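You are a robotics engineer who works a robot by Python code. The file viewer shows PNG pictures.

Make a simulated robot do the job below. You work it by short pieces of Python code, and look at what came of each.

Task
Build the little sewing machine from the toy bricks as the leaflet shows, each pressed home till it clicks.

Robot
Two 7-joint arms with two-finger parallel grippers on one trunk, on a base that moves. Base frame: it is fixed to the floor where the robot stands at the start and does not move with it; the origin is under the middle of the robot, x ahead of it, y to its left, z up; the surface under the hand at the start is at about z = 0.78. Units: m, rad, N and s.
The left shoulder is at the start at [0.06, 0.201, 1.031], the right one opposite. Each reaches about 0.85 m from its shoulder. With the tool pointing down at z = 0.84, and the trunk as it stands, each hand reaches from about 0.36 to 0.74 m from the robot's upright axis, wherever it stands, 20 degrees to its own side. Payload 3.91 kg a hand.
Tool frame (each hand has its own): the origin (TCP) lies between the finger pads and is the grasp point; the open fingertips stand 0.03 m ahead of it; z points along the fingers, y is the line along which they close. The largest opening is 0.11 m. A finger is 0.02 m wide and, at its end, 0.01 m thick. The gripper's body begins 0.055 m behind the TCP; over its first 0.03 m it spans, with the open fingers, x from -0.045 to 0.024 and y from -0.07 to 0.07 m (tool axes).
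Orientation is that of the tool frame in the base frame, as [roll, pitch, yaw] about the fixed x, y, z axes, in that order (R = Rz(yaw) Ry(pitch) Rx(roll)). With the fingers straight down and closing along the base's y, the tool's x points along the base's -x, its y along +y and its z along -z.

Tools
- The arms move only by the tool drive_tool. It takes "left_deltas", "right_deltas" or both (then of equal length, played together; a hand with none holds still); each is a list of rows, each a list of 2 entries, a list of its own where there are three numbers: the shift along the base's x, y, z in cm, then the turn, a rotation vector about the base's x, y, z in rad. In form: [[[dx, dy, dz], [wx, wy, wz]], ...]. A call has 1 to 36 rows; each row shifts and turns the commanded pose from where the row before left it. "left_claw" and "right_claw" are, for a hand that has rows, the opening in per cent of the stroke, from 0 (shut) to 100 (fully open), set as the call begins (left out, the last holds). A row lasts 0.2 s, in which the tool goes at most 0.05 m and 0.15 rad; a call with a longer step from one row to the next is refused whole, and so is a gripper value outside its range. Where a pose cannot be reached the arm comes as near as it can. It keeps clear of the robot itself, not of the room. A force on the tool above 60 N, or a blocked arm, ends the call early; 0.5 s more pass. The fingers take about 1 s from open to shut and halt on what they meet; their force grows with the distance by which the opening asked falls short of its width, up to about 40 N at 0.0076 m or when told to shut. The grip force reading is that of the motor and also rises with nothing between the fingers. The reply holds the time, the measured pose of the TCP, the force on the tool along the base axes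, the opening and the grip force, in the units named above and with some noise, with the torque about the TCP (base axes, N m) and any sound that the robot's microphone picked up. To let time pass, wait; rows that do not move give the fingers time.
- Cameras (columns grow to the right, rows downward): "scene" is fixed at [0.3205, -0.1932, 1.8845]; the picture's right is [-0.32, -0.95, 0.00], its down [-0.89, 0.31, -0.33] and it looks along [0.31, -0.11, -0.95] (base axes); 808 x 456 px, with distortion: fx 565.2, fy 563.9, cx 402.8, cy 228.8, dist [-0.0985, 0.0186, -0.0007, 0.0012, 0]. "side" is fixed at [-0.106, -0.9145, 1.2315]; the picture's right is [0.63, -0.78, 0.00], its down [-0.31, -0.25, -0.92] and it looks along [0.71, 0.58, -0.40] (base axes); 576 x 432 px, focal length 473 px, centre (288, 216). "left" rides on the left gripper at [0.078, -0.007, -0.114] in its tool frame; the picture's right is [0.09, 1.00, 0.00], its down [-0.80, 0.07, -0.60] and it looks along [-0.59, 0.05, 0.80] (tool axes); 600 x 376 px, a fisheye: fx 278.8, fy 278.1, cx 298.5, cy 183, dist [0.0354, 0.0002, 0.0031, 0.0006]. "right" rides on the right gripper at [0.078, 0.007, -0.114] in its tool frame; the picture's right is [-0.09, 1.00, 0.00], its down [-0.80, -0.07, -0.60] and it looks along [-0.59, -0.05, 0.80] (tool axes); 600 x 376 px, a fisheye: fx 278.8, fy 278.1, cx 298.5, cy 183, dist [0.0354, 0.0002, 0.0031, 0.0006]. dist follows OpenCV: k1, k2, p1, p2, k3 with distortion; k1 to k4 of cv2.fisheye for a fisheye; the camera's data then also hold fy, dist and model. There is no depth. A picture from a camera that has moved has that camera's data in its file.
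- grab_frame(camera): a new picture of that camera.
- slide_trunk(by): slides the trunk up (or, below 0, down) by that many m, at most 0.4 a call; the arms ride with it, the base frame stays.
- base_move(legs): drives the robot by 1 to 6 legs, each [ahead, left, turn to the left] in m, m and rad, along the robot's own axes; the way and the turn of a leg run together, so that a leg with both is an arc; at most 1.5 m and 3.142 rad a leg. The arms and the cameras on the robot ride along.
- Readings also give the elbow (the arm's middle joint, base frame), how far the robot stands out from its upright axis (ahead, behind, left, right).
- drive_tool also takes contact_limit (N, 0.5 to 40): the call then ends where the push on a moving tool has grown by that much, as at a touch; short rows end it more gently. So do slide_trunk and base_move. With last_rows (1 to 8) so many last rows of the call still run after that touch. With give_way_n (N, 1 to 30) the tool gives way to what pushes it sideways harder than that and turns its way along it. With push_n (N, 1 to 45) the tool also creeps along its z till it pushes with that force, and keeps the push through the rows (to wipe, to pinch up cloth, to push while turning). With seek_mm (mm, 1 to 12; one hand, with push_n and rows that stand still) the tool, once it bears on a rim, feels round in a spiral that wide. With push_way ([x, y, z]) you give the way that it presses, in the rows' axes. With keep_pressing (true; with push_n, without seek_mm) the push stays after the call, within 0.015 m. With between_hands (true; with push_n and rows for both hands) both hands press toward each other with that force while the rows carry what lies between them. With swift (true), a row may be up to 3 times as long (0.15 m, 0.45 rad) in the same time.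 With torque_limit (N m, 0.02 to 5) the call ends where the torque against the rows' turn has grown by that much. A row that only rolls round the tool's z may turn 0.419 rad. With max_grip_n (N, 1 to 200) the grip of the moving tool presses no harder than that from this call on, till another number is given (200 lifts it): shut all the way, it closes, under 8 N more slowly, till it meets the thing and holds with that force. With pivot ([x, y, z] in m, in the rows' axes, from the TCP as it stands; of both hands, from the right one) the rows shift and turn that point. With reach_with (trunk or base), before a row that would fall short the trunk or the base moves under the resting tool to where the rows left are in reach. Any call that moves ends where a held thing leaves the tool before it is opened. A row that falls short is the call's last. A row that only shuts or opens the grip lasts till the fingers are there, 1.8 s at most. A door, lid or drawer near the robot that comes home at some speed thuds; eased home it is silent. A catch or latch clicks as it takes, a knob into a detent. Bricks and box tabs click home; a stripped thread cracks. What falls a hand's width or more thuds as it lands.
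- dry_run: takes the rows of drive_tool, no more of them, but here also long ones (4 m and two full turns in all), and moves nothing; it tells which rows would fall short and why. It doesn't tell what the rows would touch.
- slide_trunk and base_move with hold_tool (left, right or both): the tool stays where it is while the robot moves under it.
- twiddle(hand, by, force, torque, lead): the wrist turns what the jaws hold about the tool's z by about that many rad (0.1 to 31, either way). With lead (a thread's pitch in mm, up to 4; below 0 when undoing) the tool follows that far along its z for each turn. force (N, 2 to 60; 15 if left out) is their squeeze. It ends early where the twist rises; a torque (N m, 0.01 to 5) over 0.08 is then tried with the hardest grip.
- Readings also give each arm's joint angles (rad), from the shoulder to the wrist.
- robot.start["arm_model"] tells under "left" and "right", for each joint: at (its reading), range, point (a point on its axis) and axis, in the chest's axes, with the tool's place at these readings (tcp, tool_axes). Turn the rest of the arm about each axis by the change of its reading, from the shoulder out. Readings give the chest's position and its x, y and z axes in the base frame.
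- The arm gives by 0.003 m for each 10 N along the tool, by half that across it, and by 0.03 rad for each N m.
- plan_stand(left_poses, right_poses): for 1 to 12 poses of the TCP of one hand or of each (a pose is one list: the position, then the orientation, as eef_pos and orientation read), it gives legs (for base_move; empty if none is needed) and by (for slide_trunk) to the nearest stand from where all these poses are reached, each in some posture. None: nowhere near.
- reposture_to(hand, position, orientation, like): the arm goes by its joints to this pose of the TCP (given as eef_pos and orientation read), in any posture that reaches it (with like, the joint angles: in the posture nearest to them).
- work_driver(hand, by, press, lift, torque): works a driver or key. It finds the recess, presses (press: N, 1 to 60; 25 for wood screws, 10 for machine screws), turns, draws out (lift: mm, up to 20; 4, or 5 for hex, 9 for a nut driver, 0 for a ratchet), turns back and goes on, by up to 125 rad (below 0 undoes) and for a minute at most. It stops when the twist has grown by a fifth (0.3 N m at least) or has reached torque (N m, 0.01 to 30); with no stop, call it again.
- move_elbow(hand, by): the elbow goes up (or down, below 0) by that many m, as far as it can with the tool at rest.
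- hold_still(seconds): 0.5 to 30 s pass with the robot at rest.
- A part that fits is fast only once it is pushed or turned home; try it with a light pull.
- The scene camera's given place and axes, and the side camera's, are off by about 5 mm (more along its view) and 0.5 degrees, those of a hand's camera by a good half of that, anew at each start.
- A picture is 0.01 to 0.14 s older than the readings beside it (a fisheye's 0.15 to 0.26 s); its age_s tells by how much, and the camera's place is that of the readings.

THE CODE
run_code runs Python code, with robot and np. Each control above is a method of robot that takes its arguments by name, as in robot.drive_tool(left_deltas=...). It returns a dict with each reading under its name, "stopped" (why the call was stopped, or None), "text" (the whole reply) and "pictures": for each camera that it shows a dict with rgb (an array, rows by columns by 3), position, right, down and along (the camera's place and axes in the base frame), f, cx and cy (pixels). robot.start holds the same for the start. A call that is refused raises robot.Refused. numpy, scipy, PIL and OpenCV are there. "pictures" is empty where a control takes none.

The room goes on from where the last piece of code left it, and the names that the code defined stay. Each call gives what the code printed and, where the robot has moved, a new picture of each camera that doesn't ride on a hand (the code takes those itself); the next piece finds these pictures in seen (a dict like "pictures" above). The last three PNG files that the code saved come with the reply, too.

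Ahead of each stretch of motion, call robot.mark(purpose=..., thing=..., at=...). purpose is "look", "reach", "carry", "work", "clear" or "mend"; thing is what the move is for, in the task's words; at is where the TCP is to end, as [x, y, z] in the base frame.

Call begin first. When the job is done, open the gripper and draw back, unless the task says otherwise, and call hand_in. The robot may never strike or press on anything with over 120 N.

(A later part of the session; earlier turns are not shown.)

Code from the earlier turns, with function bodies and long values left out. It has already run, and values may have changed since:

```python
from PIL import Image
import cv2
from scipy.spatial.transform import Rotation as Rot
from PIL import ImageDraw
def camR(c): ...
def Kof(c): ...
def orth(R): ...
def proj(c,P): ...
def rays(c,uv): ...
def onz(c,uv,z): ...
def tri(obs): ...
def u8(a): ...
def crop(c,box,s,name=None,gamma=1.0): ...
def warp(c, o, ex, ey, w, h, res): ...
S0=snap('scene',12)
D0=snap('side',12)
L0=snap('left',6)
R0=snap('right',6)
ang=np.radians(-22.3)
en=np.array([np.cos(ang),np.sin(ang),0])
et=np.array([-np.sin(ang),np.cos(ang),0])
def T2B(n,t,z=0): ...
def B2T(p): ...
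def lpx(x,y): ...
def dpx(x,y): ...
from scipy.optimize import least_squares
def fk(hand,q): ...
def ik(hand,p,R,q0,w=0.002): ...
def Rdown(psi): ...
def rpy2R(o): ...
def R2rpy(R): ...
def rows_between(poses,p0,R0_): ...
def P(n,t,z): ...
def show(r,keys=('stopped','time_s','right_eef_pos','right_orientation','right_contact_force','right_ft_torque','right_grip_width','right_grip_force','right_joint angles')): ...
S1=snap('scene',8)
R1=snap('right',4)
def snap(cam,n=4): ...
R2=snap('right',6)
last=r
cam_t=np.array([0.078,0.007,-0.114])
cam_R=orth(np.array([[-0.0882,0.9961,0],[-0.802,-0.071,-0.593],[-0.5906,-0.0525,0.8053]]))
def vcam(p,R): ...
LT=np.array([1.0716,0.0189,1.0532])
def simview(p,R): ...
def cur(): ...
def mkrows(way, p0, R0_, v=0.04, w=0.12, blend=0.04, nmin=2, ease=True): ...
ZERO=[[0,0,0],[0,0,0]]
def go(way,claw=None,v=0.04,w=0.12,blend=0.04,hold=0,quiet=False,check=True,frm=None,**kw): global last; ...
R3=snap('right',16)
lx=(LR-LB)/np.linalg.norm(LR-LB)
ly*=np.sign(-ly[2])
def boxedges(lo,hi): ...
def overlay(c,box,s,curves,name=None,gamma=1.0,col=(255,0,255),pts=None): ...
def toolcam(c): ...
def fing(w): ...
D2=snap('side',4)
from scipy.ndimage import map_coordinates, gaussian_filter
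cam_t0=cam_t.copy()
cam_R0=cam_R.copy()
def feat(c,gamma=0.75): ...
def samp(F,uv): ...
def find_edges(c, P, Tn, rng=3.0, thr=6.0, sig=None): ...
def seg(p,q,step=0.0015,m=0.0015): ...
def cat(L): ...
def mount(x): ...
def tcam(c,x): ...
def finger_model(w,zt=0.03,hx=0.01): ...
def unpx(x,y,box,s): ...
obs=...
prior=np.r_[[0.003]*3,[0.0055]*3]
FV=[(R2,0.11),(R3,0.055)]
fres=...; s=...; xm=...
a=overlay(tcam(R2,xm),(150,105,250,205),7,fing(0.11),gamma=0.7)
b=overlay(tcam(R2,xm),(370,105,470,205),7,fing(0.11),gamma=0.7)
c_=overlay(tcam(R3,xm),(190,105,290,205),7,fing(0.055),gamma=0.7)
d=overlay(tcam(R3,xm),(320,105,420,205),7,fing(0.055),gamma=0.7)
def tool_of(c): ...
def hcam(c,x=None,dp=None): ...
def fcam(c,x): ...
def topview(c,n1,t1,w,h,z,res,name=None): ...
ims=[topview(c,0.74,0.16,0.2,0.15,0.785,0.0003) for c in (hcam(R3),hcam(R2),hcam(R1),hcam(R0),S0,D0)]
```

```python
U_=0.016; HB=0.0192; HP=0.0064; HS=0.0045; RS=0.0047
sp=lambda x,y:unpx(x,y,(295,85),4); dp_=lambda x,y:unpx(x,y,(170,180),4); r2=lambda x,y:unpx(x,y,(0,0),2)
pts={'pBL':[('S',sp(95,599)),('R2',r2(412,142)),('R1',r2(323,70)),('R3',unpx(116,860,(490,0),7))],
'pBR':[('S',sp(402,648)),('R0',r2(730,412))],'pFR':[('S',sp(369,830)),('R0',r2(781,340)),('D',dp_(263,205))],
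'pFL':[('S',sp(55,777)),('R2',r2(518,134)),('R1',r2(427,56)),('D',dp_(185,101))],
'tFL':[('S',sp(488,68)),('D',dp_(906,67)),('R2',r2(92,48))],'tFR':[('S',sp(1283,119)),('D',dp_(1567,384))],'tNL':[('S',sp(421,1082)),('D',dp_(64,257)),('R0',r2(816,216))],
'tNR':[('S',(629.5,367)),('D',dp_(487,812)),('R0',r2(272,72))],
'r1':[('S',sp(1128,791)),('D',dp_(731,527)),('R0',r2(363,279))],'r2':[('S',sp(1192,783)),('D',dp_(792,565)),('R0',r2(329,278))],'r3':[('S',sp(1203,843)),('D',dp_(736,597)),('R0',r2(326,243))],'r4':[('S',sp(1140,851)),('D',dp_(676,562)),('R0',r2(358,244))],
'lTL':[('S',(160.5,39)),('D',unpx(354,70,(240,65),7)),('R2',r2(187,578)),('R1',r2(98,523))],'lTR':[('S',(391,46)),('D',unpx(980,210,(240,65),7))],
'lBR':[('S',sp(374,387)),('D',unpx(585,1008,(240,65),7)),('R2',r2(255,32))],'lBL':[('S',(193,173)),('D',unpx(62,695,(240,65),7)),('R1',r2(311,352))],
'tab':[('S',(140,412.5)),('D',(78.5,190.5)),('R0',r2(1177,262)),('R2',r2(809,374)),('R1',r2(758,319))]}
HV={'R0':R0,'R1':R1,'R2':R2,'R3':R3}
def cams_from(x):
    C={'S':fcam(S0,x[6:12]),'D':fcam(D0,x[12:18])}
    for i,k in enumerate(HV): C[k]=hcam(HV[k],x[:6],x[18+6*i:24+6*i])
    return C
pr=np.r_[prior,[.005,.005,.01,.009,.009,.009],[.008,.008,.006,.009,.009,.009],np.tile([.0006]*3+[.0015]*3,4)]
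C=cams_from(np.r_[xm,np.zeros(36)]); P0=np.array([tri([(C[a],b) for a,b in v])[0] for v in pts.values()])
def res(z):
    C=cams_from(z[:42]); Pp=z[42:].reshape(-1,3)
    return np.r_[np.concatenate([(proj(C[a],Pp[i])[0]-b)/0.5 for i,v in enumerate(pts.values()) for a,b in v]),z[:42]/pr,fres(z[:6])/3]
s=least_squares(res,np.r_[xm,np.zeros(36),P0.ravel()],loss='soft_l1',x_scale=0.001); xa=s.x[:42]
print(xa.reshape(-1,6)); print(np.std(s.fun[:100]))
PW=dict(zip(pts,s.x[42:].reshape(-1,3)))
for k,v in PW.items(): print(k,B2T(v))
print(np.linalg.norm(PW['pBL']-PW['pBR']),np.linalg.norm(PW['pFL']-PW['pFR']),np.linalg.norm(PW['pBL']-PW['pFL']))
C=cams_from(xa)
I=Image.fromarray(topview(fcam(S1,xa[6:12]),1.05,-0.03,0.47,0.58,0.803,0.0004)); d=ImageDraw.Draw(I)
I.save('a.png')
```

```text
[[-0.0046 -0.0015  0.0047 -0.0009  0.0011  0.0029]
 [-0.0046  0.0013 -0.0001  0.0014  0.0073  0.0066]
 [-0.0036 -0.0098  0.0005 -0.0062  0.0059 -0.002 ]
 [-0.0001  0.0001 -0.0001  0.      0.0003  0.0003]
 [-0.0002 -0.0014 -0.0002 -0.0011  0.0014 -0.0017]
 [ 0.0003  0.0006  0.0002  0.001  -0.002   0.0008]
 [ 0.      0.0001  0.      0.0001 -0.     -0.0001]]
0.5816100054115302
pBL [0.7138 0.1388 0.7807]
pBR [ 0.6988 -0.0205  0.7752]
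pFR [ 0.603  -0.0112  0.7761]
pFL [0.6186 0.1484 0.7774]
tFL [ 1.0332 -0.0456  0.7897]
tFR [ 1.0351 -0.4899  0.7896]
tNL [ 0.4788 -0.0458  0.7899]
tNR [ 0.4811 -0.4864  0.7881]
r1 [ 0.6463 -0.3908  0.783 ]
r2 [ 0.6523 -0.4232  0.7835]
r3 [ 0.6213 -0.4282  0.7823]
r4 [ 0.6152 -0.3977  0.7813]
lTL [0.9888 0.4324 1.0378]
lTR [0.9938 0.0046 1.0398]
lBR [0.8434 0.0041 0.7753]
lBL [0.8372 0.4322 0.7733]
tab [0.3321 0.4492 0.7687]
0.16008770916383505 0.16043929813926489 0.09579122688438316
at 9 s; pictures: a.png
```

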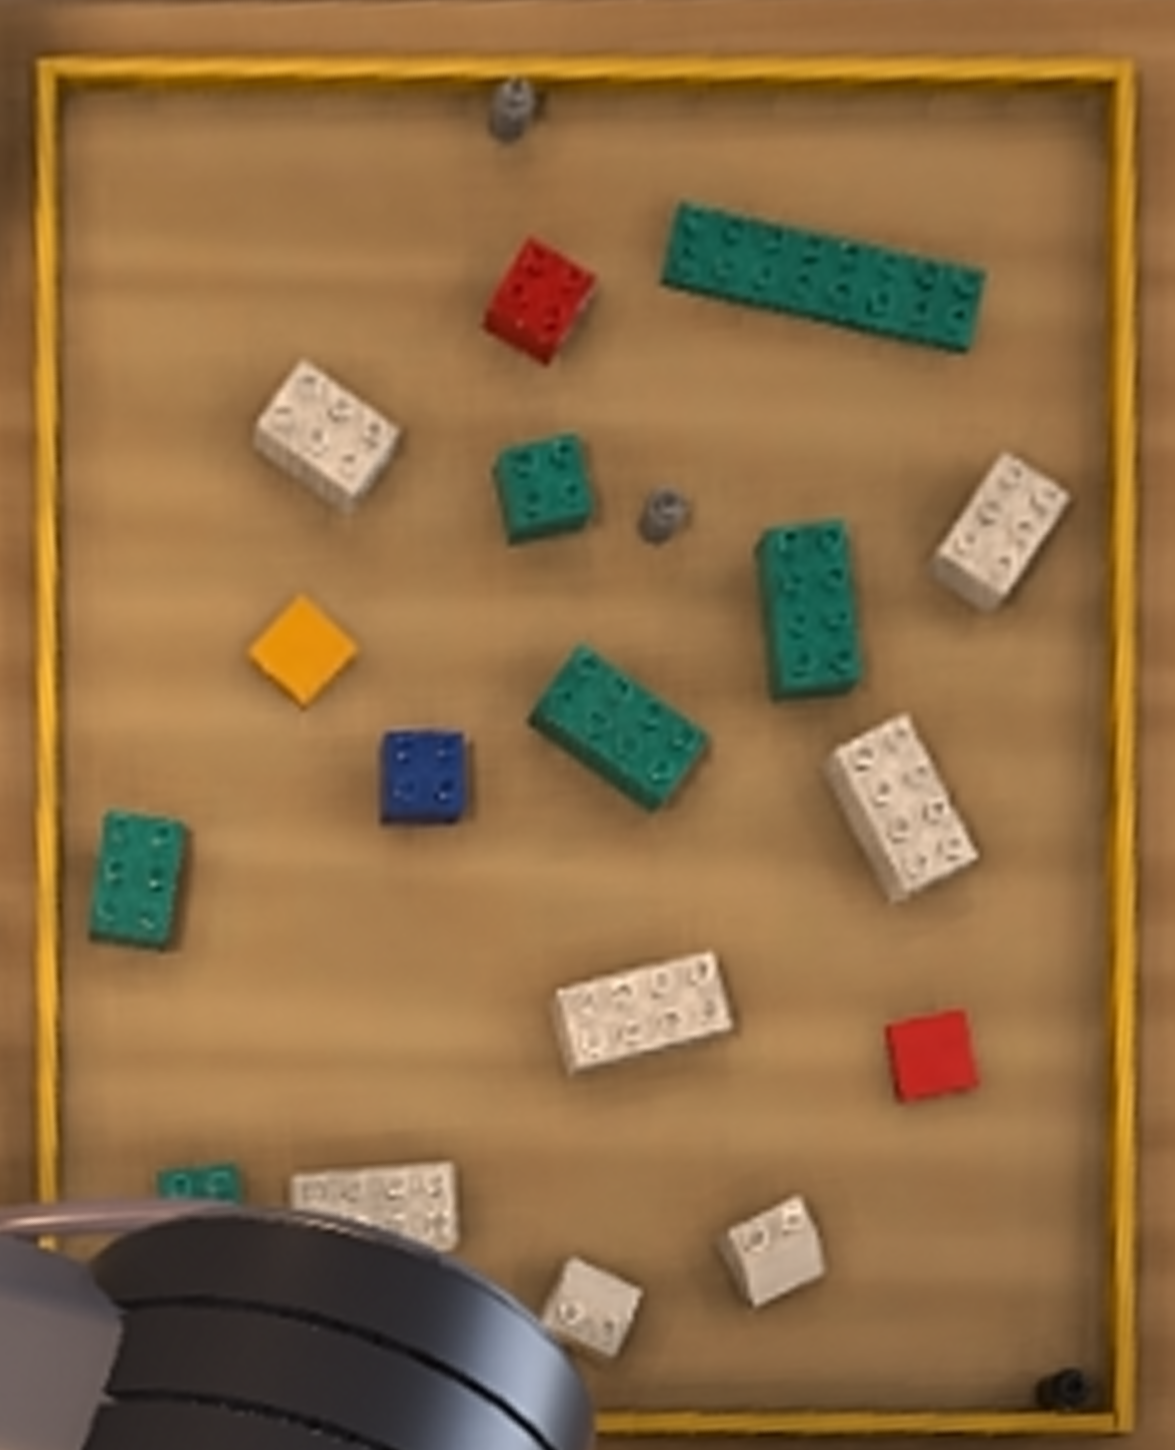

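```python
GAP=0.0001
def Rz(a): return Rot.from_euler('z',a).as_matrix()
class Part:
    def __init__(s,name,nx,ny,h,kind,p,R): s.name=name;s.nx=nx;s.ny=ny;s.h=h;s.kind=kind;s.p=np.array(p,float);s.R=np.array(R,float)
    def copy(s): return Part(s.name,s.nx,s.ny,s.h,s.kind,s.p,s.R)
    @property
    def a(s): return s.nx*U_/2-GAP
    @property
    def b(s): return s.ny*U_/2-GAP
    @property
    def yaw(s): return np.arctan2(s.R[1,0],s.R[0,0])
    def W(s,P): return np.array(P)@s.R.T+s.p
    def studs(s):
        if s.kind=='tile': return np.zeros((0,3))
        S=np.array([[(i-(s.nx-1)/2)*U_,(j-(s.ny-1)/2)*U_,s.h] for i in range(s.nx) for j in range(s.ny)])
        return S[S[:,0]<0] if s.kind=='slope' else S
    def lines(s,cp):
        a,b,h=s.a,s.b,s.h; L=[]
        if s.kind=='round':
            o=(cp-s.p)@s.R; ph=np.arctan2(o[1],o[0]); dd=np.arccos(min(1,RR/np.hypot(o[0],o[1])))
            for sg in (-1,1): e=np.array([np.cos(ph+sg*dd),np.sin(ph+sg*dd),0])*RR; L.append((e,e+[0,0,h]))
        elif s.kind=='slope':
            for y in (-b,b):
                V=[(-a,y,0),(a,y,0),(a,y,LIP),(0,y,h),(-a,y,h)]; L+=[(V[i],V[(i+1)%5]) for i in range(5)]
            L+=[((x,-b,z),(x,b,z)) for x,z in [(-a,0),(a,0),(a,LIP),(0,h),(-a,h)]]
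        else: L=[(e[0],e[-1]) for e in boxedges((-a,-b,0),(a,b,h))]
        return L
    def circles(s,studs=True):
        Cc=[((0,0,0),RR),((0,0,s.h),RR)] if s.kind=='round' else []
        if studs: Cc+=[(q+[0,0,HS],RS) for q in s.studs()]
        return Cc
    def samples(s,cp,studs=False,step=0.0015):
        L=[seg(p,q,step,0.001) for p,q in s.lines(cp)]
        for o,r in s.circles(studs):
            n=max(8,int(2*np.pi*r/step)); t=np.arange(n)*2*np.pi/n
            L.append((np.array(o)+r*np.c_[np.cos(t),np.sin(t),0*t],np.c_[-np.sin(t),np.cos(t),0*t]))
        return cat(L)
    def hits(s,P,cp,grow=-0.0002,studs=True):
        # does the sight line from world points P to the camera pass through this part
        o=(P-s.p)@s.R; d=(cp-s.p)@s.R-o; hit=np.zeros(len(P),bool)
        def convex(N,D):
            den=d@N.T; num=D+grow-o@N.T
            with np.errstate(divide='ignore',invalid='ignore'): t=num/den
            lo=np.where(den<0,t,-np.inf).max(1); hi=np.where(den>0,t,np.inf).min(1)
            return (np.maximum(lo,0)<np.minimum(hi,1))
        t=np.arange(16)*np.pi/8; NC=np.r_[np.c_[np.cos(t),np.sin(t),0*t],[[0,0,1],[0,0,-1]]]
        if s.kind=='round': hit|=convex(NC,np.r_[[RR*0.985]*16,s.h,0])
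        else:
            N=np.r_[np.eye(3),-np.eye(3)]; D=np.array([s.a,s.b,s.h,s.a,s.b,0])
            if s.kind=='slope':
                nn=np.array([s.h-LIP,0,s.a]); nn/=np.linalg.norm(nn); N=np.r_[N,[nn]]; D=np.r_[D,nn[2]*s.h]
            hit|=convex(N,D)
        if studs:
            for q in s.studs(): hit|=convex(NC,np.r_[[RS*0.985]*16,HS,0.001]+NC@q)
        return hit
RR=0.0078; LIP=0.0034; ZT=0.776; ZP=0.777
spec={'w4a':(4,2,HB,'box',375,1205,-86),'w4b':(4,2,HB,'box',646,1008,-76),'w4c':(4,2,HB,'box',908,803,26),'t4a':(4,2,HB,'box',622,723,54),'t4b':(4,2,HB,'box',812,602,6),
't3':(3,2,HB,'box',140,876,-7),'w3a':(3,2,HB,'box',328,427,54),'w3b':(3,2,HB,'box',1005,523,-36),'t2a':(2,2,HB,'box',202,1205,3),'t2b':(2,2,HB,'box',547,480,13),'red':(2,2,HB,'box',543,292,-34),'blue':(2,2,HB,'box',426,770,0),
'p8':(8,2,HP,'box',825,275,77.5),'otile':(2,2,HP,'tile',303,649,45),'rtile':(2,2,HP,'tile',932,1053,10),'s1':(2,2,HB,'slope',594,1305,-32),'s2':(2,2,HB,'slope',778,1247,-155),
'gA':(1,1,HB,'round',667,508,0),'gB':(1,1,HB,'round',516,97,0),'blk':(1,1,HB,'round',1070,1388,0)}
Sc=fcam(S1,xa[6:12]); parts={}
for k,(nx,ny,h,kind,x,y,a) in spec.items():
    q=onz(Sc,proj(Sc,T2B(1.05-0.0004*y,-0.03-0.0004*x,0.803)),ZT+h)[0]; parts[k]=Part(k,nx,ny,h,kind,[q[0],q[1],ZT],Rz(ang+np.radians(a)))
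pc=np.mean([PW[k] for k in ('pBL','pBR','pFR','pFL')],0); ex=PW['pBR']+PW['pFR']-PW['pBL']-PW['pFL']
parts['base']=Part('base',10,6,HP,'box',[pc[0],pc[1],ZP-HP],Rz(np.arctan2(ex[1],ex[0])))
def finger_hits(c,P,w,grow=0.001):
    p,R=c['tool']; hit=np.zeros(len(P),bool)
    for sg in (-1,1):
        for th,z0,z1 in ((0.01,-0.01,0.03),(0.015,-0.06,0.0)):
            f=Part('f',0.0202/U_,(th+0.0002)/U_,z1-z0,'tile',p+R@np.array([0,sg*(w/2+th/2),z0]),R); hit|=f.hits(P,c['position'],grow,False)
    f=Part('f',0.052/U_,0.142/U_,0.08,'tile',p+R@np.array([0,0,-0.134]),R); hit|=f.hits(P,c['position'],0.001,False)
    uv=proj(c,P); hit|=np.hypot(uv[:,0]-298,uv[:,1]-183)>315
    return hit
def visible(c,part,others,studs=False,step=0.0015):
    Pl,Tl=part.samples(c['position'],studs,step); Pw=part.W(Pl); hid=part.hits(Pw,c['position'])
    for o in others:
        if o is not part and o.name!=part.name and np.linalg.norm(o.p-part.p)<0.25: hid|=o.hits(Pw,c['position'],0.0003)
    if 'tool' in c: hid|=finger_hits(c,Pw,c['w'])
    if c.get('mask') is not None: hid|=c['mask'](proj(c,Pw))
    return Pl[~hid],Tl[~hid]
def draw(c,plist,box,s,name=None,gamma=0.8,studs=True,others=None):
    a=np.ascontiguousarray(crop(c,box,s,None,gamma))
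    for pt in plist:
        Pl,_=visible(c,pt,others if others is not None else plist,studs,0.0008 if 'tool' in c else 0.002)
        if len(Pl):
            for u in (proj(c,pt.W(Pl))-np.array(box[:2])+0.5)*s-0.5: cv2.circle(a,tuple(np.round(u*16).astype(int).tolist()),12,(255,0,255),-1,cv2.LINE_AA,4)
    if name: Image.fromarray(a).save(name)
    return a
def moved(pt,x):
    q=pt.copy(); q.p=pt.p+x[:3]; q.R=Rot.from_rotvec(x[3:6]).as_matrix()@pt.R; return q
def fit_part(pt,cams,others,sig=(.01,.01,1e-5,1e-5,1e-5,.2),rngs=(3,2,1.2,1.2),studs=False,verbose=False):
    x=np.zeros(6); sig=np.array(sig,float)
    if pt.kind=='round': sig[5]=1e-5
    for rg in rngs:
        q=moved(pt,x); data=[]
        for c in cams:
            Pl,Tl=visible(c,q,others,studs)
            if len(Pl)<3: continue
            e,n,ok,g=find_edges(c,q.W(Pl),Tl@q.R.T,rg); data.append((c,Pl[ok],e[ok],n[ok],np.sqrt(np.minimum(g[ok],30)/30)*c.get('wt',1)))
        def f(y):
            q=moved(pt,y*sig); return np.concatenate([((proj(c,q.W(Pl))-e)*n).sum(1)*w/0.4 for c,Pl,e,n,w in data]+[y*3])
        s=least_squares(f,x/sig,loss='cauchy' if rg<2.5 else 'soft_l1',diff_step=None,x_scale=1.0); x=s.x*sig
    q=moved(pt,x); q.rms=0.4*np.median(np.abs(s.fun[:-6]))*1.48; q.N=len(s.fun)-6; q.x=x
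    if verbose: print(pt.name,'moved mm',(x[:3]*1000).round(2),'deg',np.degrees(x[3:]).round(2),'rms %.2f'%q.rms,q.N)
    return q
R0['w']=R1['w']=R2['w']=0.11; R3['w']=0.055
C=cams_from(xa); C['S1']=Sc; C['D']['wt']=0.5
for k in list(parts):
    cs=[C['S1'] if k in('s1','s2','blk') else C['S'],C['D'],C['R0']]+([C['R3'],C['R2']] if k=='base' else [])
    parts[k]=fit_part(parts[k],cs,list(parts.values()),sig=(.005,.005,.003,1e-5,1e-5,.1))
    q=parts[k]; print(k,B2T(q.p),round(np.degrees(q.yaw-ang),1),'rms %.2f'%q.rms,q.N)
draw(C['S'],list(parts.values()),(295,95,645,375),4.5,'a.png',studs=False); draw(C['D'],list(parts.values()),(205,190,525,385),5,'b.png',studs=False); draw(C['R0'],list(parts.values()),(130,30,430,230),5,'c.png',studs=False)
```

```text
w4a [ 0.5683 -0.1808  0.7783] -85.7 rms 0.23 621
w4b [ 0.6484 -0.2895  0.7784] -75.2 rms 0.28 585
w4c [ 0.7317 -0.3945  0.7769] 26.9 rms 0.15 436
t4a [ 0.7642 -0.2801  0.7774] 54.6 rms 0.22 546
t4b [ 0.8119 -0.3573  0.7769] 5.9 rms 0.21 380
t3 [ 0.702  -0.0847  0.7777] -8.4 rms 0.15 405
w3a [ 0.8827 -0.1616  0.7771] 54.6 rms 0.20 364
w3b [ 0.8443 -0.4345  0.7776] -33.5 rms 0.29 360
t2a [ 0.5689 -0.111   0.7771] 6.8 rms 0.23 420
t2b [ 0.8613 -0.2494  0.7771] 11.7 rms 0.23 264
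red [ 0.938  -0.2479  0.7767] -29.6 rms 0.23 301
blue [ 0.7443 -0.2005  0.7778] -0.5 rms 0.22 335
p8 [ 0.9496 -0.3646  0.7789] 77.3 rms 0.18 527
otile [ 0.7982 -0.1525  0.7769] 47.6 rms 0.16 249
rtile [ 0.6329 -0.4097  0.7777] 10.7 rms 0.38 385
s1 [ 0.5297 -0.2692  0.7792] -26.3 rms 0.29 442
s2 [ 0.5519 -0.3437  0.7795] -153.4 rms 0.44 442
gA [ 0.8516 -0.2981  0.7772] 0.0 rms 0.20 131
gB [ 1.0161 -0.237   0.7767] -0.0 rms 0.21 142
blk [ 0.4957 -0.4607  0.7777] 0.0 rms 0.27 161
base [0.6583 0.064  0.7725] -95.7 rms 0.42 1493
at 9 s; pictures: a.png, b.png, c.png
```

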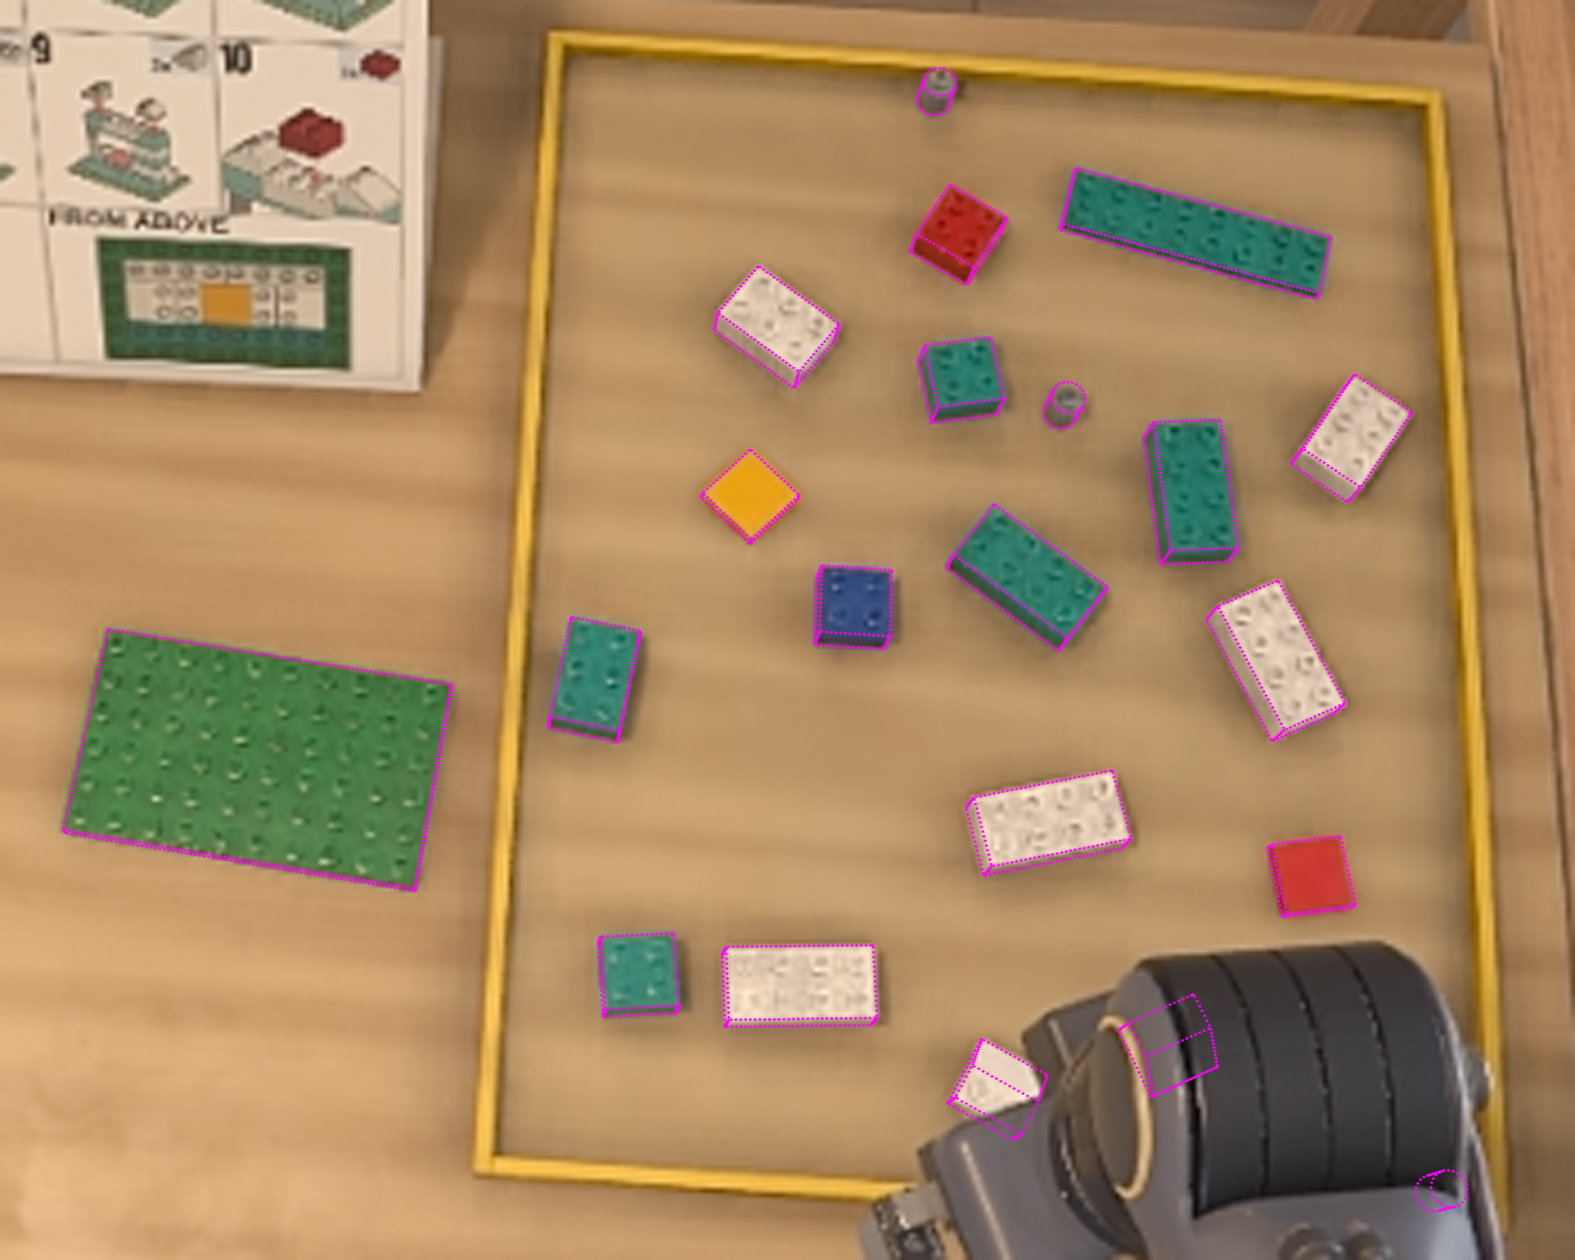

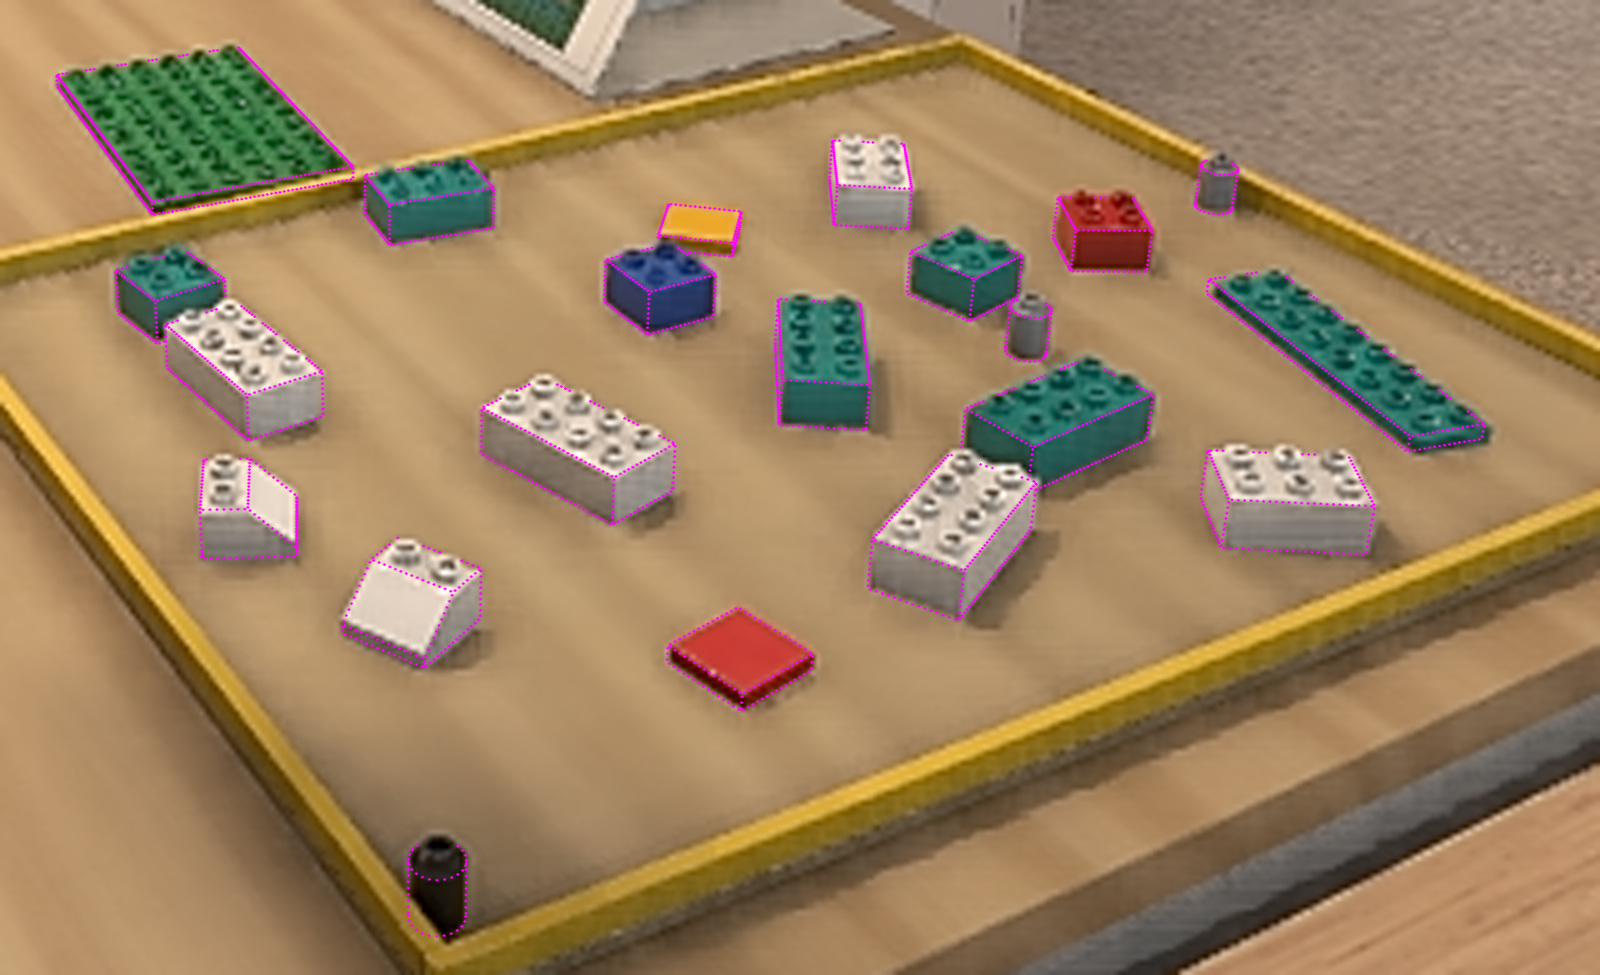

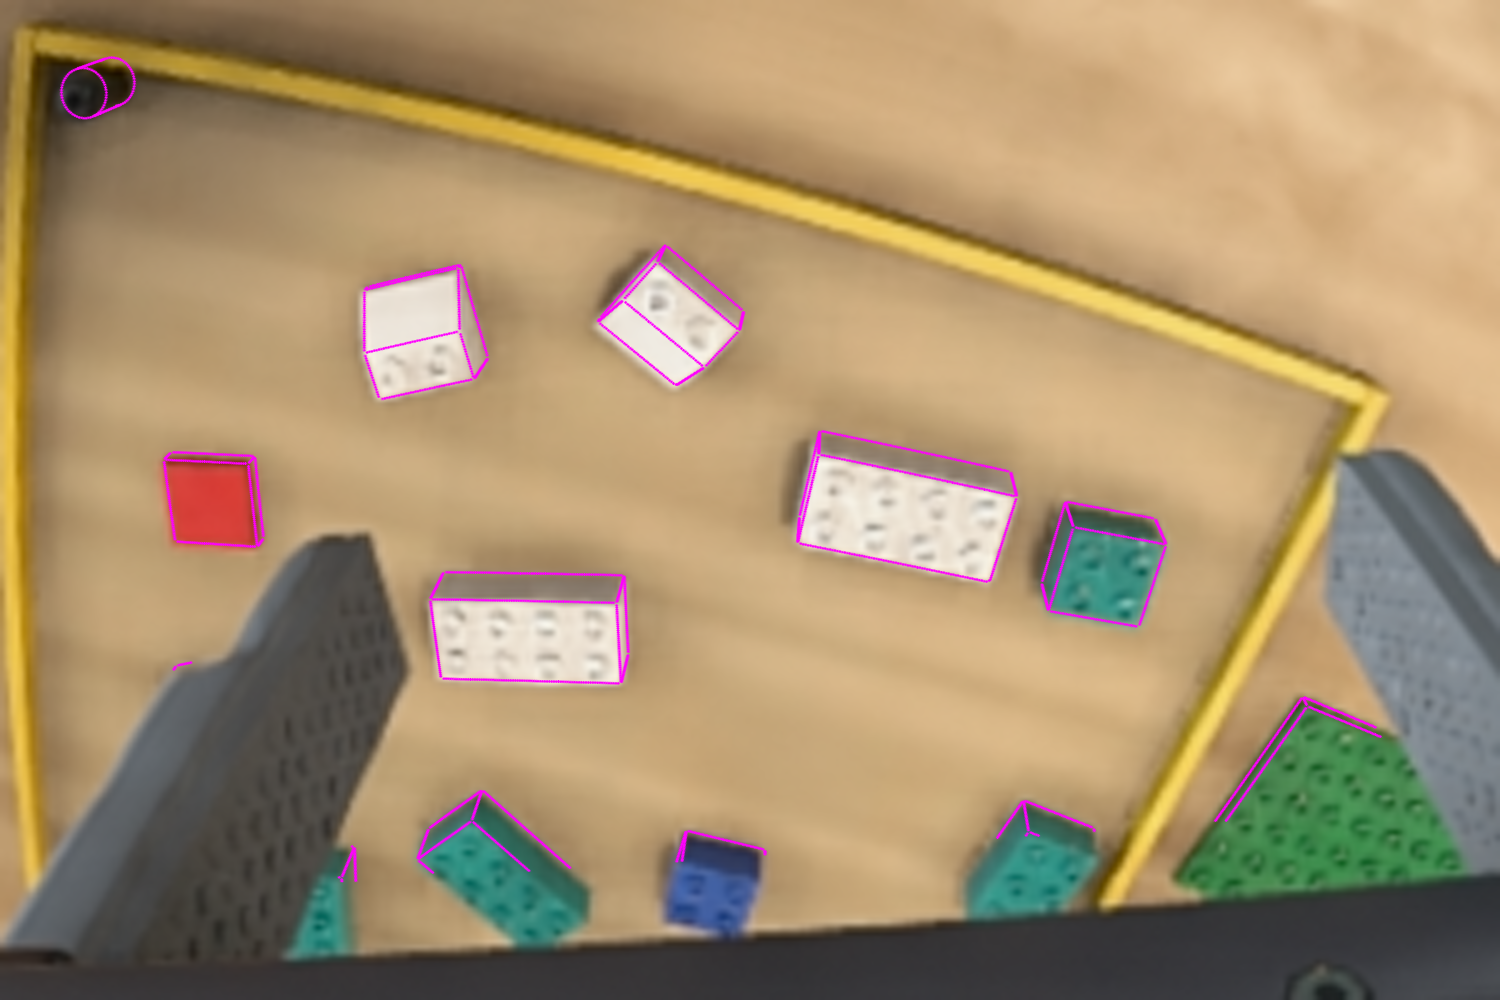

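```python
xm=xa[:6].copy(); ZT=0.777
LOG=[]
def look(n=4,tag=''):
    c=snap('right',n); c['w']=last['right_grip_width']; c['tag']=tag; c['rd']=(np.array(last['right_eef_pos']),rpy2R(last['right_orientation'])); LOG.append(c); return hcam(c)
def Rtool(pt,turn=0): return Rdown(pt.yaw+turn)
pt=parts['w4a']; Rg=Rtool(pt); pg=np.r_[pt.p[:2],ZT+0.007+0.03]
robot.mark(purpose='reach',thing='white 2x4 brick',at=pg.tolist())
go([(pg+[0,0,0.08],Rg),(pg+[0,0,0.04],Rg)])
print(pg+[0,0,0.04],R2rpy(Rg))
c=look(6,'hover w4a')
q=fit_part(pt,[c],list(parts.values()),sig=(.005,.005,.005,1e-5,1e-5,.1),rngs=(5,3,1.5,1.2),verbose=True); print(B2T(q.p))
draw(c,[q],(200,20,400,200),6,'a.png',others=list(parts.values())); draw(c,list(parts.values()),(0,0,600,230),2.6,'b.png',studs=False)
```

```text
stopped None | time_s 12.4 | eef_pos [0.456, -0.385, 0.8544] | orientation [-3.135, 0.002, -1.887] | contact_force [0.1, -0.4, -0.5] | ft_torque [0.01, 0.0, 0.0] | grip_width 0.0551 | grip_force 0.0 | joint angles [1.85, 0.293, 0.155, 2.466, 0.215, 0.03, -2.007]
   >> right joints allow a turn about the tool's z of: [6.109, -2.618]
[ 0.4572 -0.3829  0.854 ] [-3.1416  0.     -1.8845]
w4a moved mm [-0.26  2.31 -0.13] deg [ 0.   -0.   -0.04] rms 0.28 171
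[ 0.5672 -0.1787  0.7781]
at 12 s; pictures: scene, side, a.png, b.png
```

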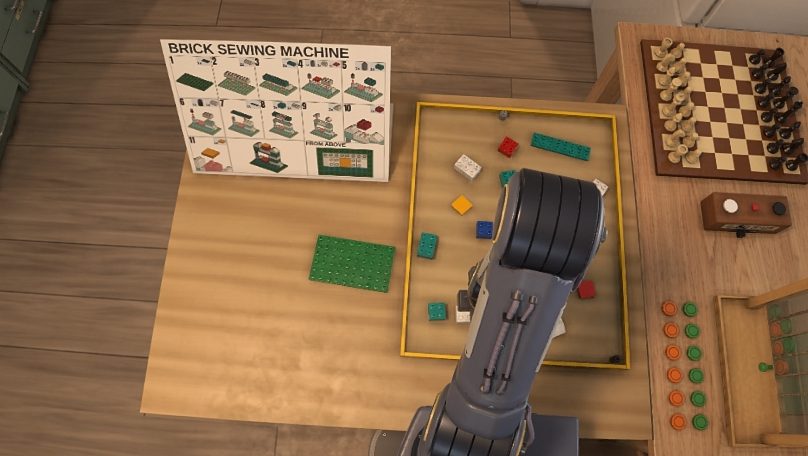

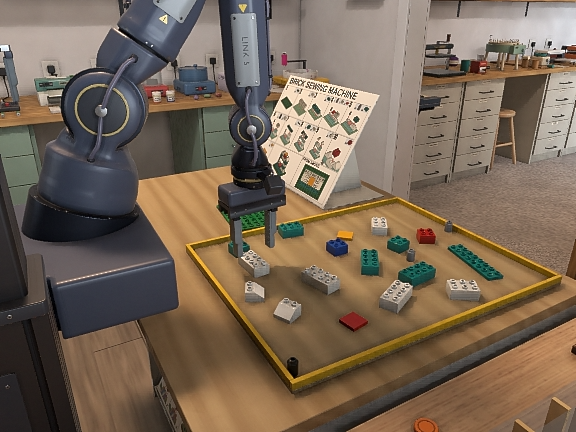

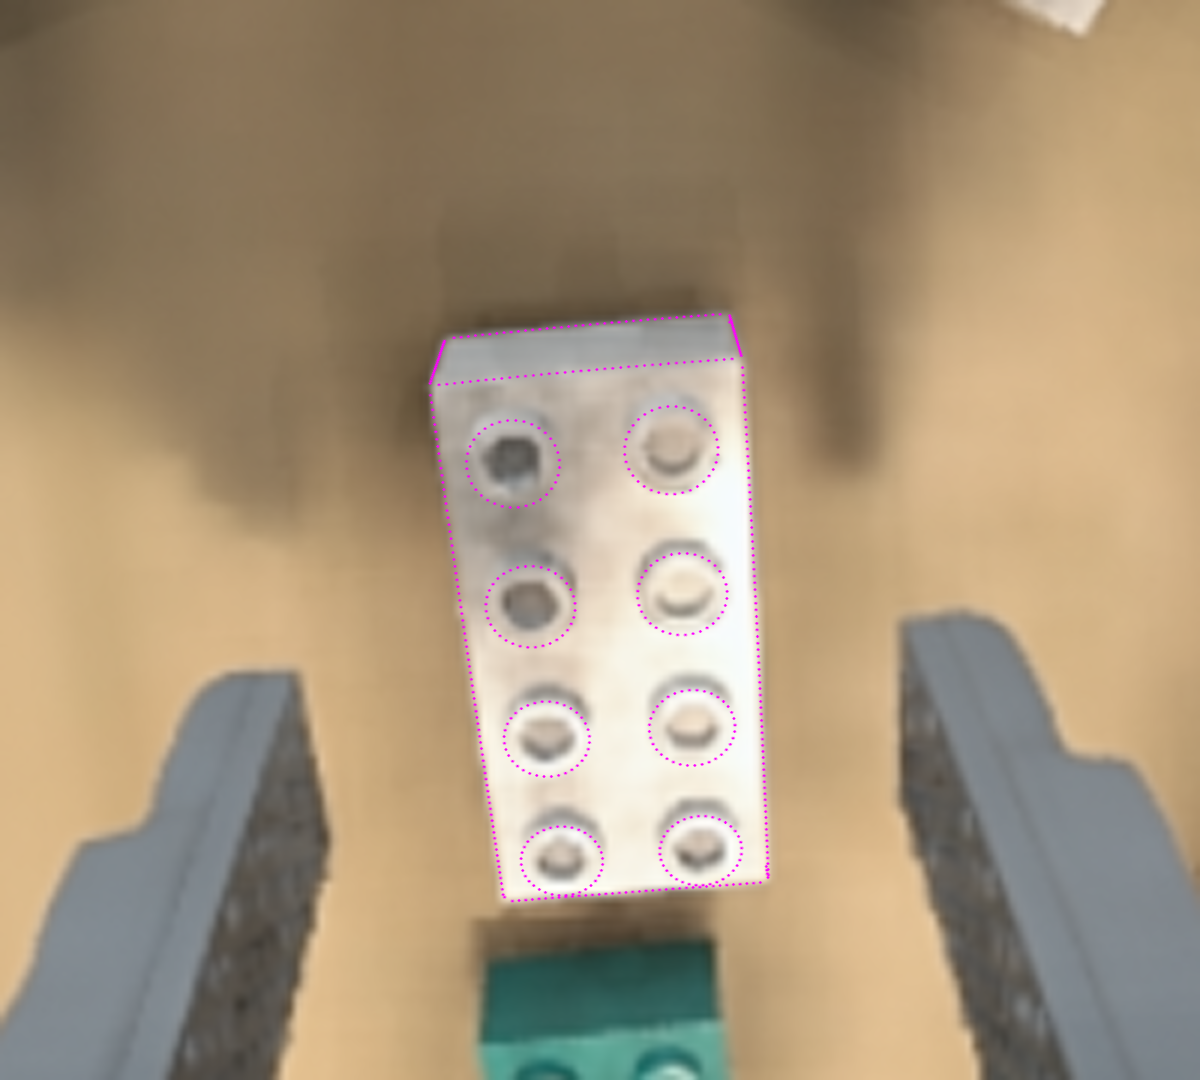

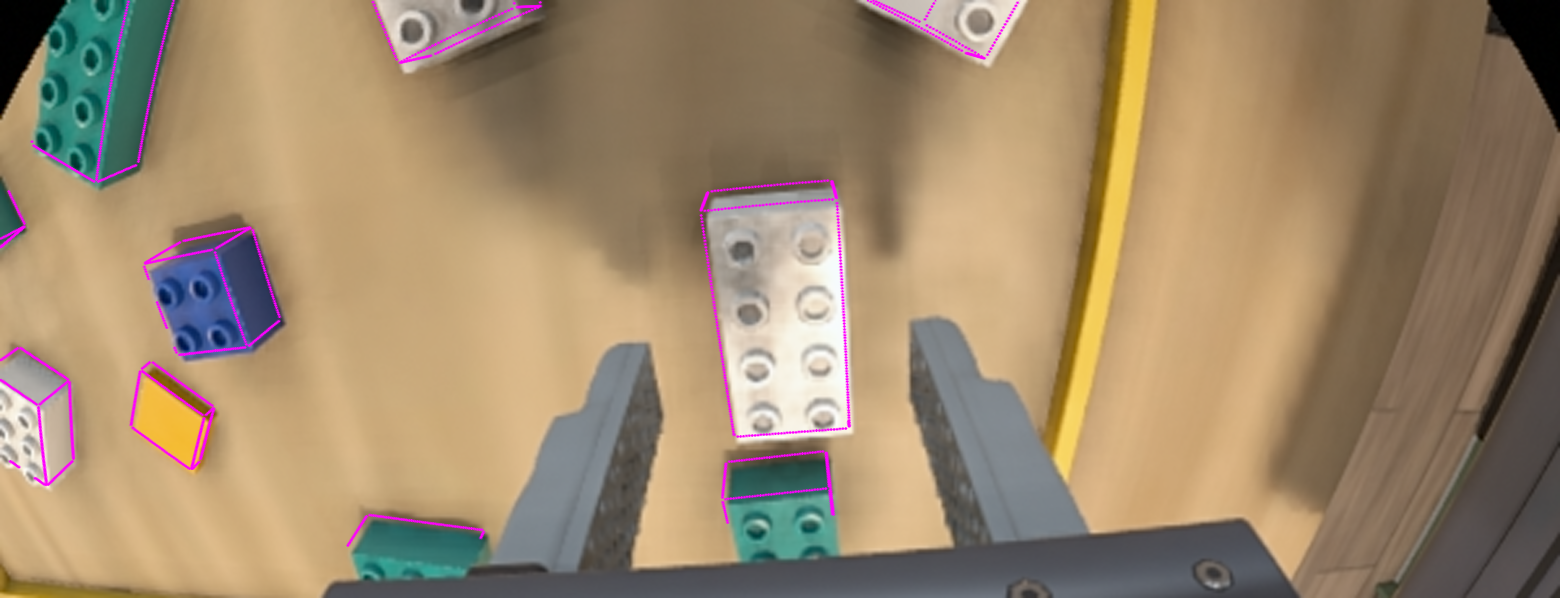

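```python
parts['w4a']=q
Rg=Rtool(q); pg=np.r_[q.p[:2],0.7775+0.007+0.03]
go([(pg,Rg)],v=0.02); print(pg,R2rpy(Rg))
def grip(claw,n=1,**kw):
    global last
    last=robot.drive_tool(right_deltas=[ZERO]*n,right_claw=claw,**kw); show(last); return last
grip(0)
c=look(6,'grip w4a')
q2=fit_part(q,[c],list(parts.values()),sig=(.005,.005,.005,1e-5,1e-5,.1),rngs=(5,3,1.5,1.2),verbose=True); print(B2T(q2.p))
p,R=c['tool']; print('in tool',R.T@(q2.p-p),Rot.from_matrix(R.T@q2.R@np.diag([1,-1,-1])).as_rotvec())
draw(c,[q2],(200,20,400,220),6,'a.png',others=list(parts.values()))
```

```text
stopped None | time_s 13.7 | eef_pos [0.4584, -0.3783, 0.8165] | orientation [3.139, 0.0, -1.879] | contact_force [-0.3, 1.2, 0.8] | ft_torque [-0.02, -0.01, -0.01] | grip_width 0.0547 | grip_force 0.0 | joint angles [1.78, 0.475, 0.127, 2.429, 0.209, -0.106, -1.983]
   >> right joints allow a turn about the tool's z of: [5.934, -2.793]
[ 0.4569 -0.3806  0.8145] [-3.1416  0.     -1.8852]
stopped None | time_s 14.8 | eef_pos [0.4587, -0.3789, 0.8171] | orientation [3.14, 0.001, -1.881] | contact_force [-0.9, 0.2, 2.4] | ft_torque [-0.01, -0.02, -0.03] | grip_width 0.0308 | grip_force 39.8 | joint angles [1.784, 0.471, 0.129, 2.429, 0.208, -0.103, -1.979]
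   >> right joints allow a turn about the tool's z of: [5.934, -2.793]
w4a moved mm [ 0.36 -0.62  3.78] deg [-0.    0.    0.42] rms 0.22 103
[ 0.5677 -0.1792  0.7819]
in tool [ 0.0025 -0.0002  0.0341] [ 0.0056  0.0031 -0.0022]
at 15 s; pictures: scene, side, a.png
```

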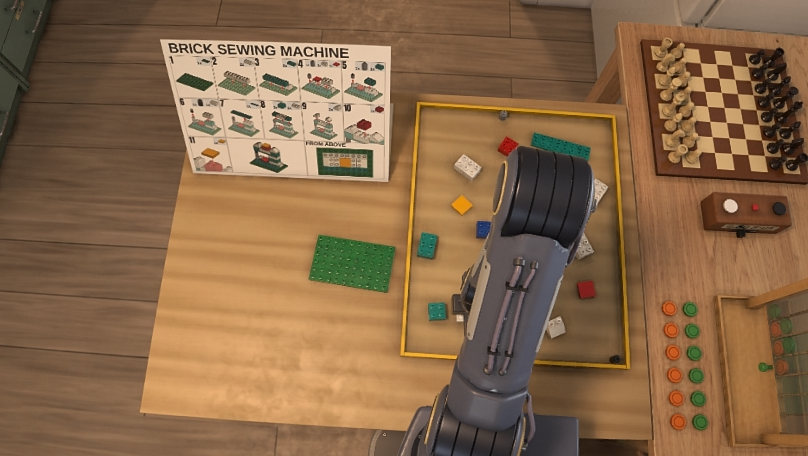

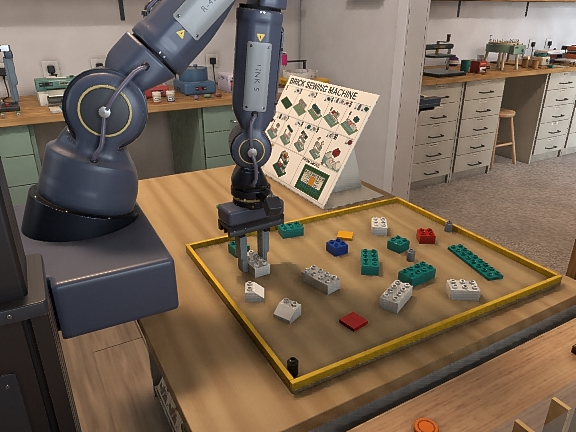

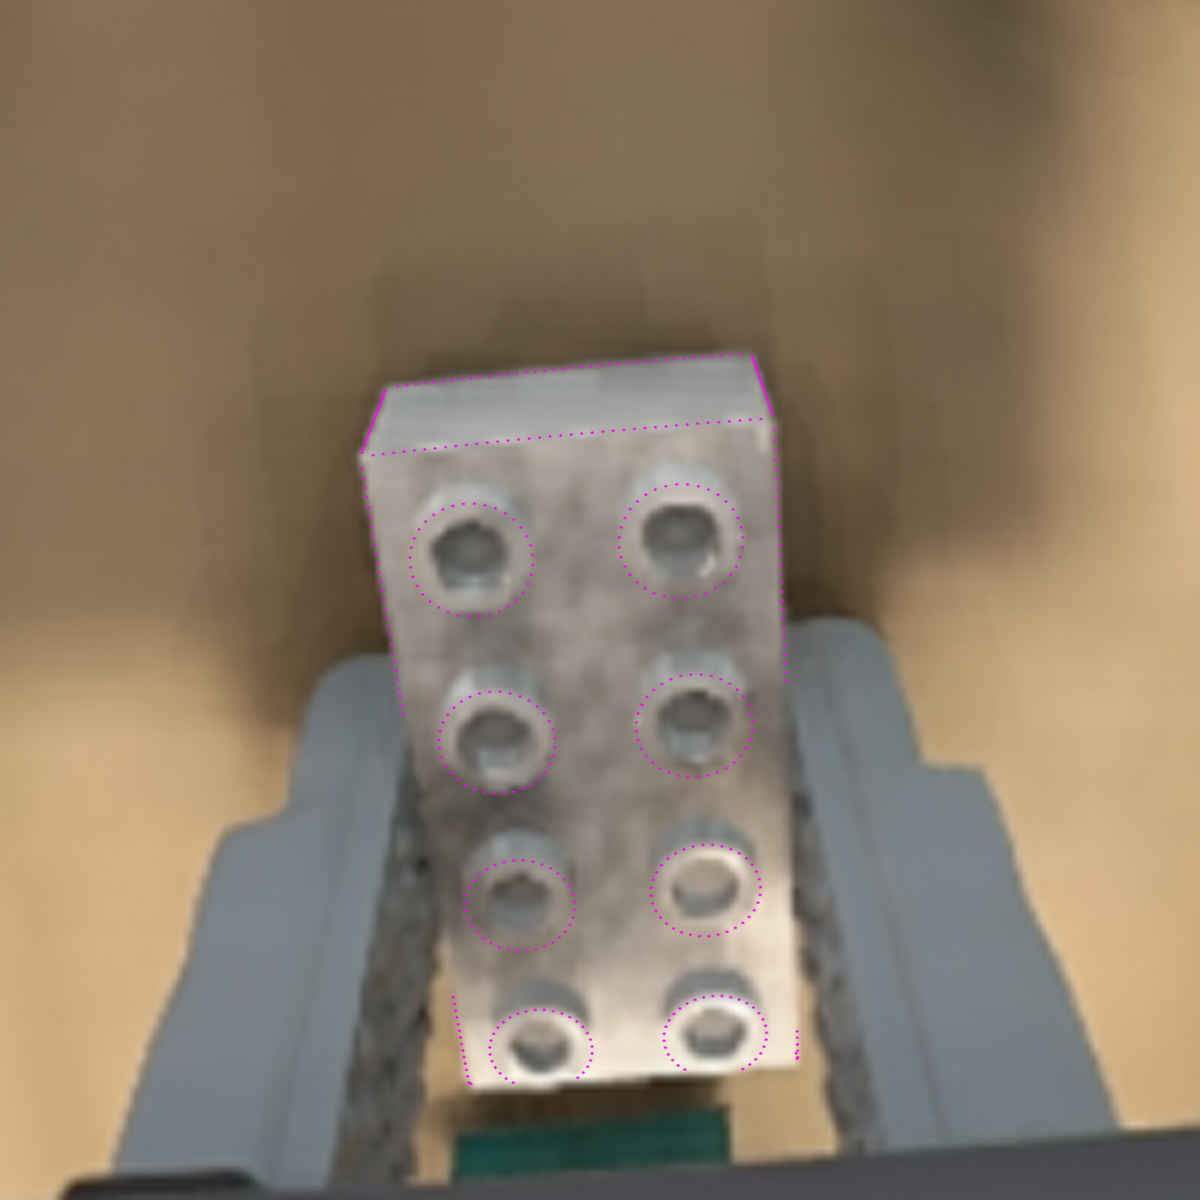

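```python
def finger_hits(c,P,w,grow=0.0004):
    p,R=c['tool']; hit=np.zeros(len(P),bool); w=w+0.002 if c.get('held') else w
    for sg in (-1,1):
        for th,z0,z1 in ((0.01,-0.01,0.03),(0.015,-0.06,0.004)):
            f=Part('f',0.0212/U_,(th+0.0002)/U_,z1-z0,'tile',p+R@np.array([0,sg*(w/2+th/2+(2*grow if c.get('held') else 0)),z0]),R); hit|=f.hits(P,c['position'],grow,False)
    uv=proj(c,P); hit|=np.hypot(uv[:,0]-298,uv[:,1]-183)>315
    hit|=(uv[:,0]>98)&(uv[:,0]<512)&(uv[:,1]>np.interp(uv[:,0],[98,118,300,490,512],[265,217,211,196,215]))
    hit|=(uv[:,0]>68)&(uv[:,0]<552)&(uv[:,1]>250)
    return hit
LOG[-1]['held']=True; c=hcam(LOG[-1])
for sg in (0.005,1e-5):
    q2=fit_part(q,[c],list(parts.values()),sig=(.005,.005,sg,1e-5,1e-5,.1),rngs=(5,3,1.5,1.2),verbose=True)
    p,R=c['tool']; print('in tool',R.T@(q2.p-p),Rot.from_matrix(R.T@q2.R@np.diag([1,-1,-1])).as_rotvec(),p)
def in_tool(pt,c):
    p,R=c['tool']; return R.T@(pt.p-p),R.T@pt.R
def slot(col,row,nx,ny,z,turn=0):
    b=parts['base']; return b.W([(col+nx/2-5)*U_,(row+ny/2-3)*U_,b.h+z]),b.R@Rz(turn)
def tool_for(ps,Rs,h):
    R=Rs@h[1].T; return ps-R@h[0],R
held=(np.array([0.002,0,0.0385]),np.diag([1.,-1,-1]))
ps,Rs=slot(1,3,4,2,0); pp,Rp=tool_for(ps,Rs,held); print(pp,B2T(pp))
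CMD=[np.array([0.4584,-0.3786,0.8155]),Rg.copy()]
def go(way,claw=None,v=0.04,w=0.12,blend=0.025,hold=0,quiet=False,check=True,**kw):
    global last
    rows=mkrows(way,CMD[0],CMD[1],v,w,blend)+[ZERO]*hold
    assert len(rows)<=36,len(rows)
    if check:
        d=robot.dry_run(right_deltas=rows)
        if 'every row is in reach' not in d['text']: raise RuntimeError(d['text'])
    if claw is not None: kw['right_claw']=claw
    last=robot.drive_tool(right_deltas=rows,**kw)
    CMD[0]=np.array(way[-1][0],float); CMD[1]=way[-1][1].copy()
    p,R=cur()
    if not quiet: show(last); print('   err mm (n,t,z)',(B2T(p-CMD[0])*1000).round(1),'mrad',(Rot.from_matrix(R@CMD[1].T).as_rotvec()*1000).round(0))
    if last['stopped']: CMD[0]=p
    return last
Z=np.array([0,0,1.])
robot.mark(purpose='carry',thing='white 2x4 brick',at=pp.tolist())
go([(CMD[0]+Z*0.055,Rg),(pp+Z*0.055,Rp),(pp+Z*0.011,Rp)])
c=look(6,'hover place w4a'); LOG[-1]['held']=c['held']=True
p,R=c['tool']; hb=q2.copy(); hb.p=p+R@held[0]; hb.R=R@held[1]
draw(c,[hb,parts['base']],(150,0,450,220),5,'a.png')
```

```text
w4a moved mm [ 0.35 -0.59  3.75] deg [-0.    0.    0.46] rms 0.29 163
in tool [ 0.0025 -0.0002  0.0341] [ 0.0056  0.0031 -0.003 ] [ 0.458  -0.3789  0.816 ]
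w4a moved mm [0.4  0.37 0.  ] deg [-0.    0.    0.52] rms 0.40 126
in tool [0.0016 0.     0.0379] [ 0.0056  0.0031 -0.0041] [ 0.458  -0.3789  0.816 ]
[ 0.6634 -0.1681  0.8174] [0.6775 0.0962 0.8174]
stopped None | time_s 17.6 | eef_pos [0.6639, -0.1674, 0.8261] | orientation [3.138, -0.005, -2.056] | contact_force [-0.6, -0.2, 0.7] | ft_torque [-0.02, -0.04, -0.01] | grip_width 0.0308 | grip_force 39.8 | joint angles [0.607, 0.665, -0.408, 1.768, 0.07, 0.475, -0.873]
   >> right joints allow a turn about the tool's z of: [4.712, -2.967]
   err mm (n,t,z) [ 0.2  0.8 -2.3] mrad [-3.  6.  3.]
at 18 s; pictures: scene, side, a.png
```

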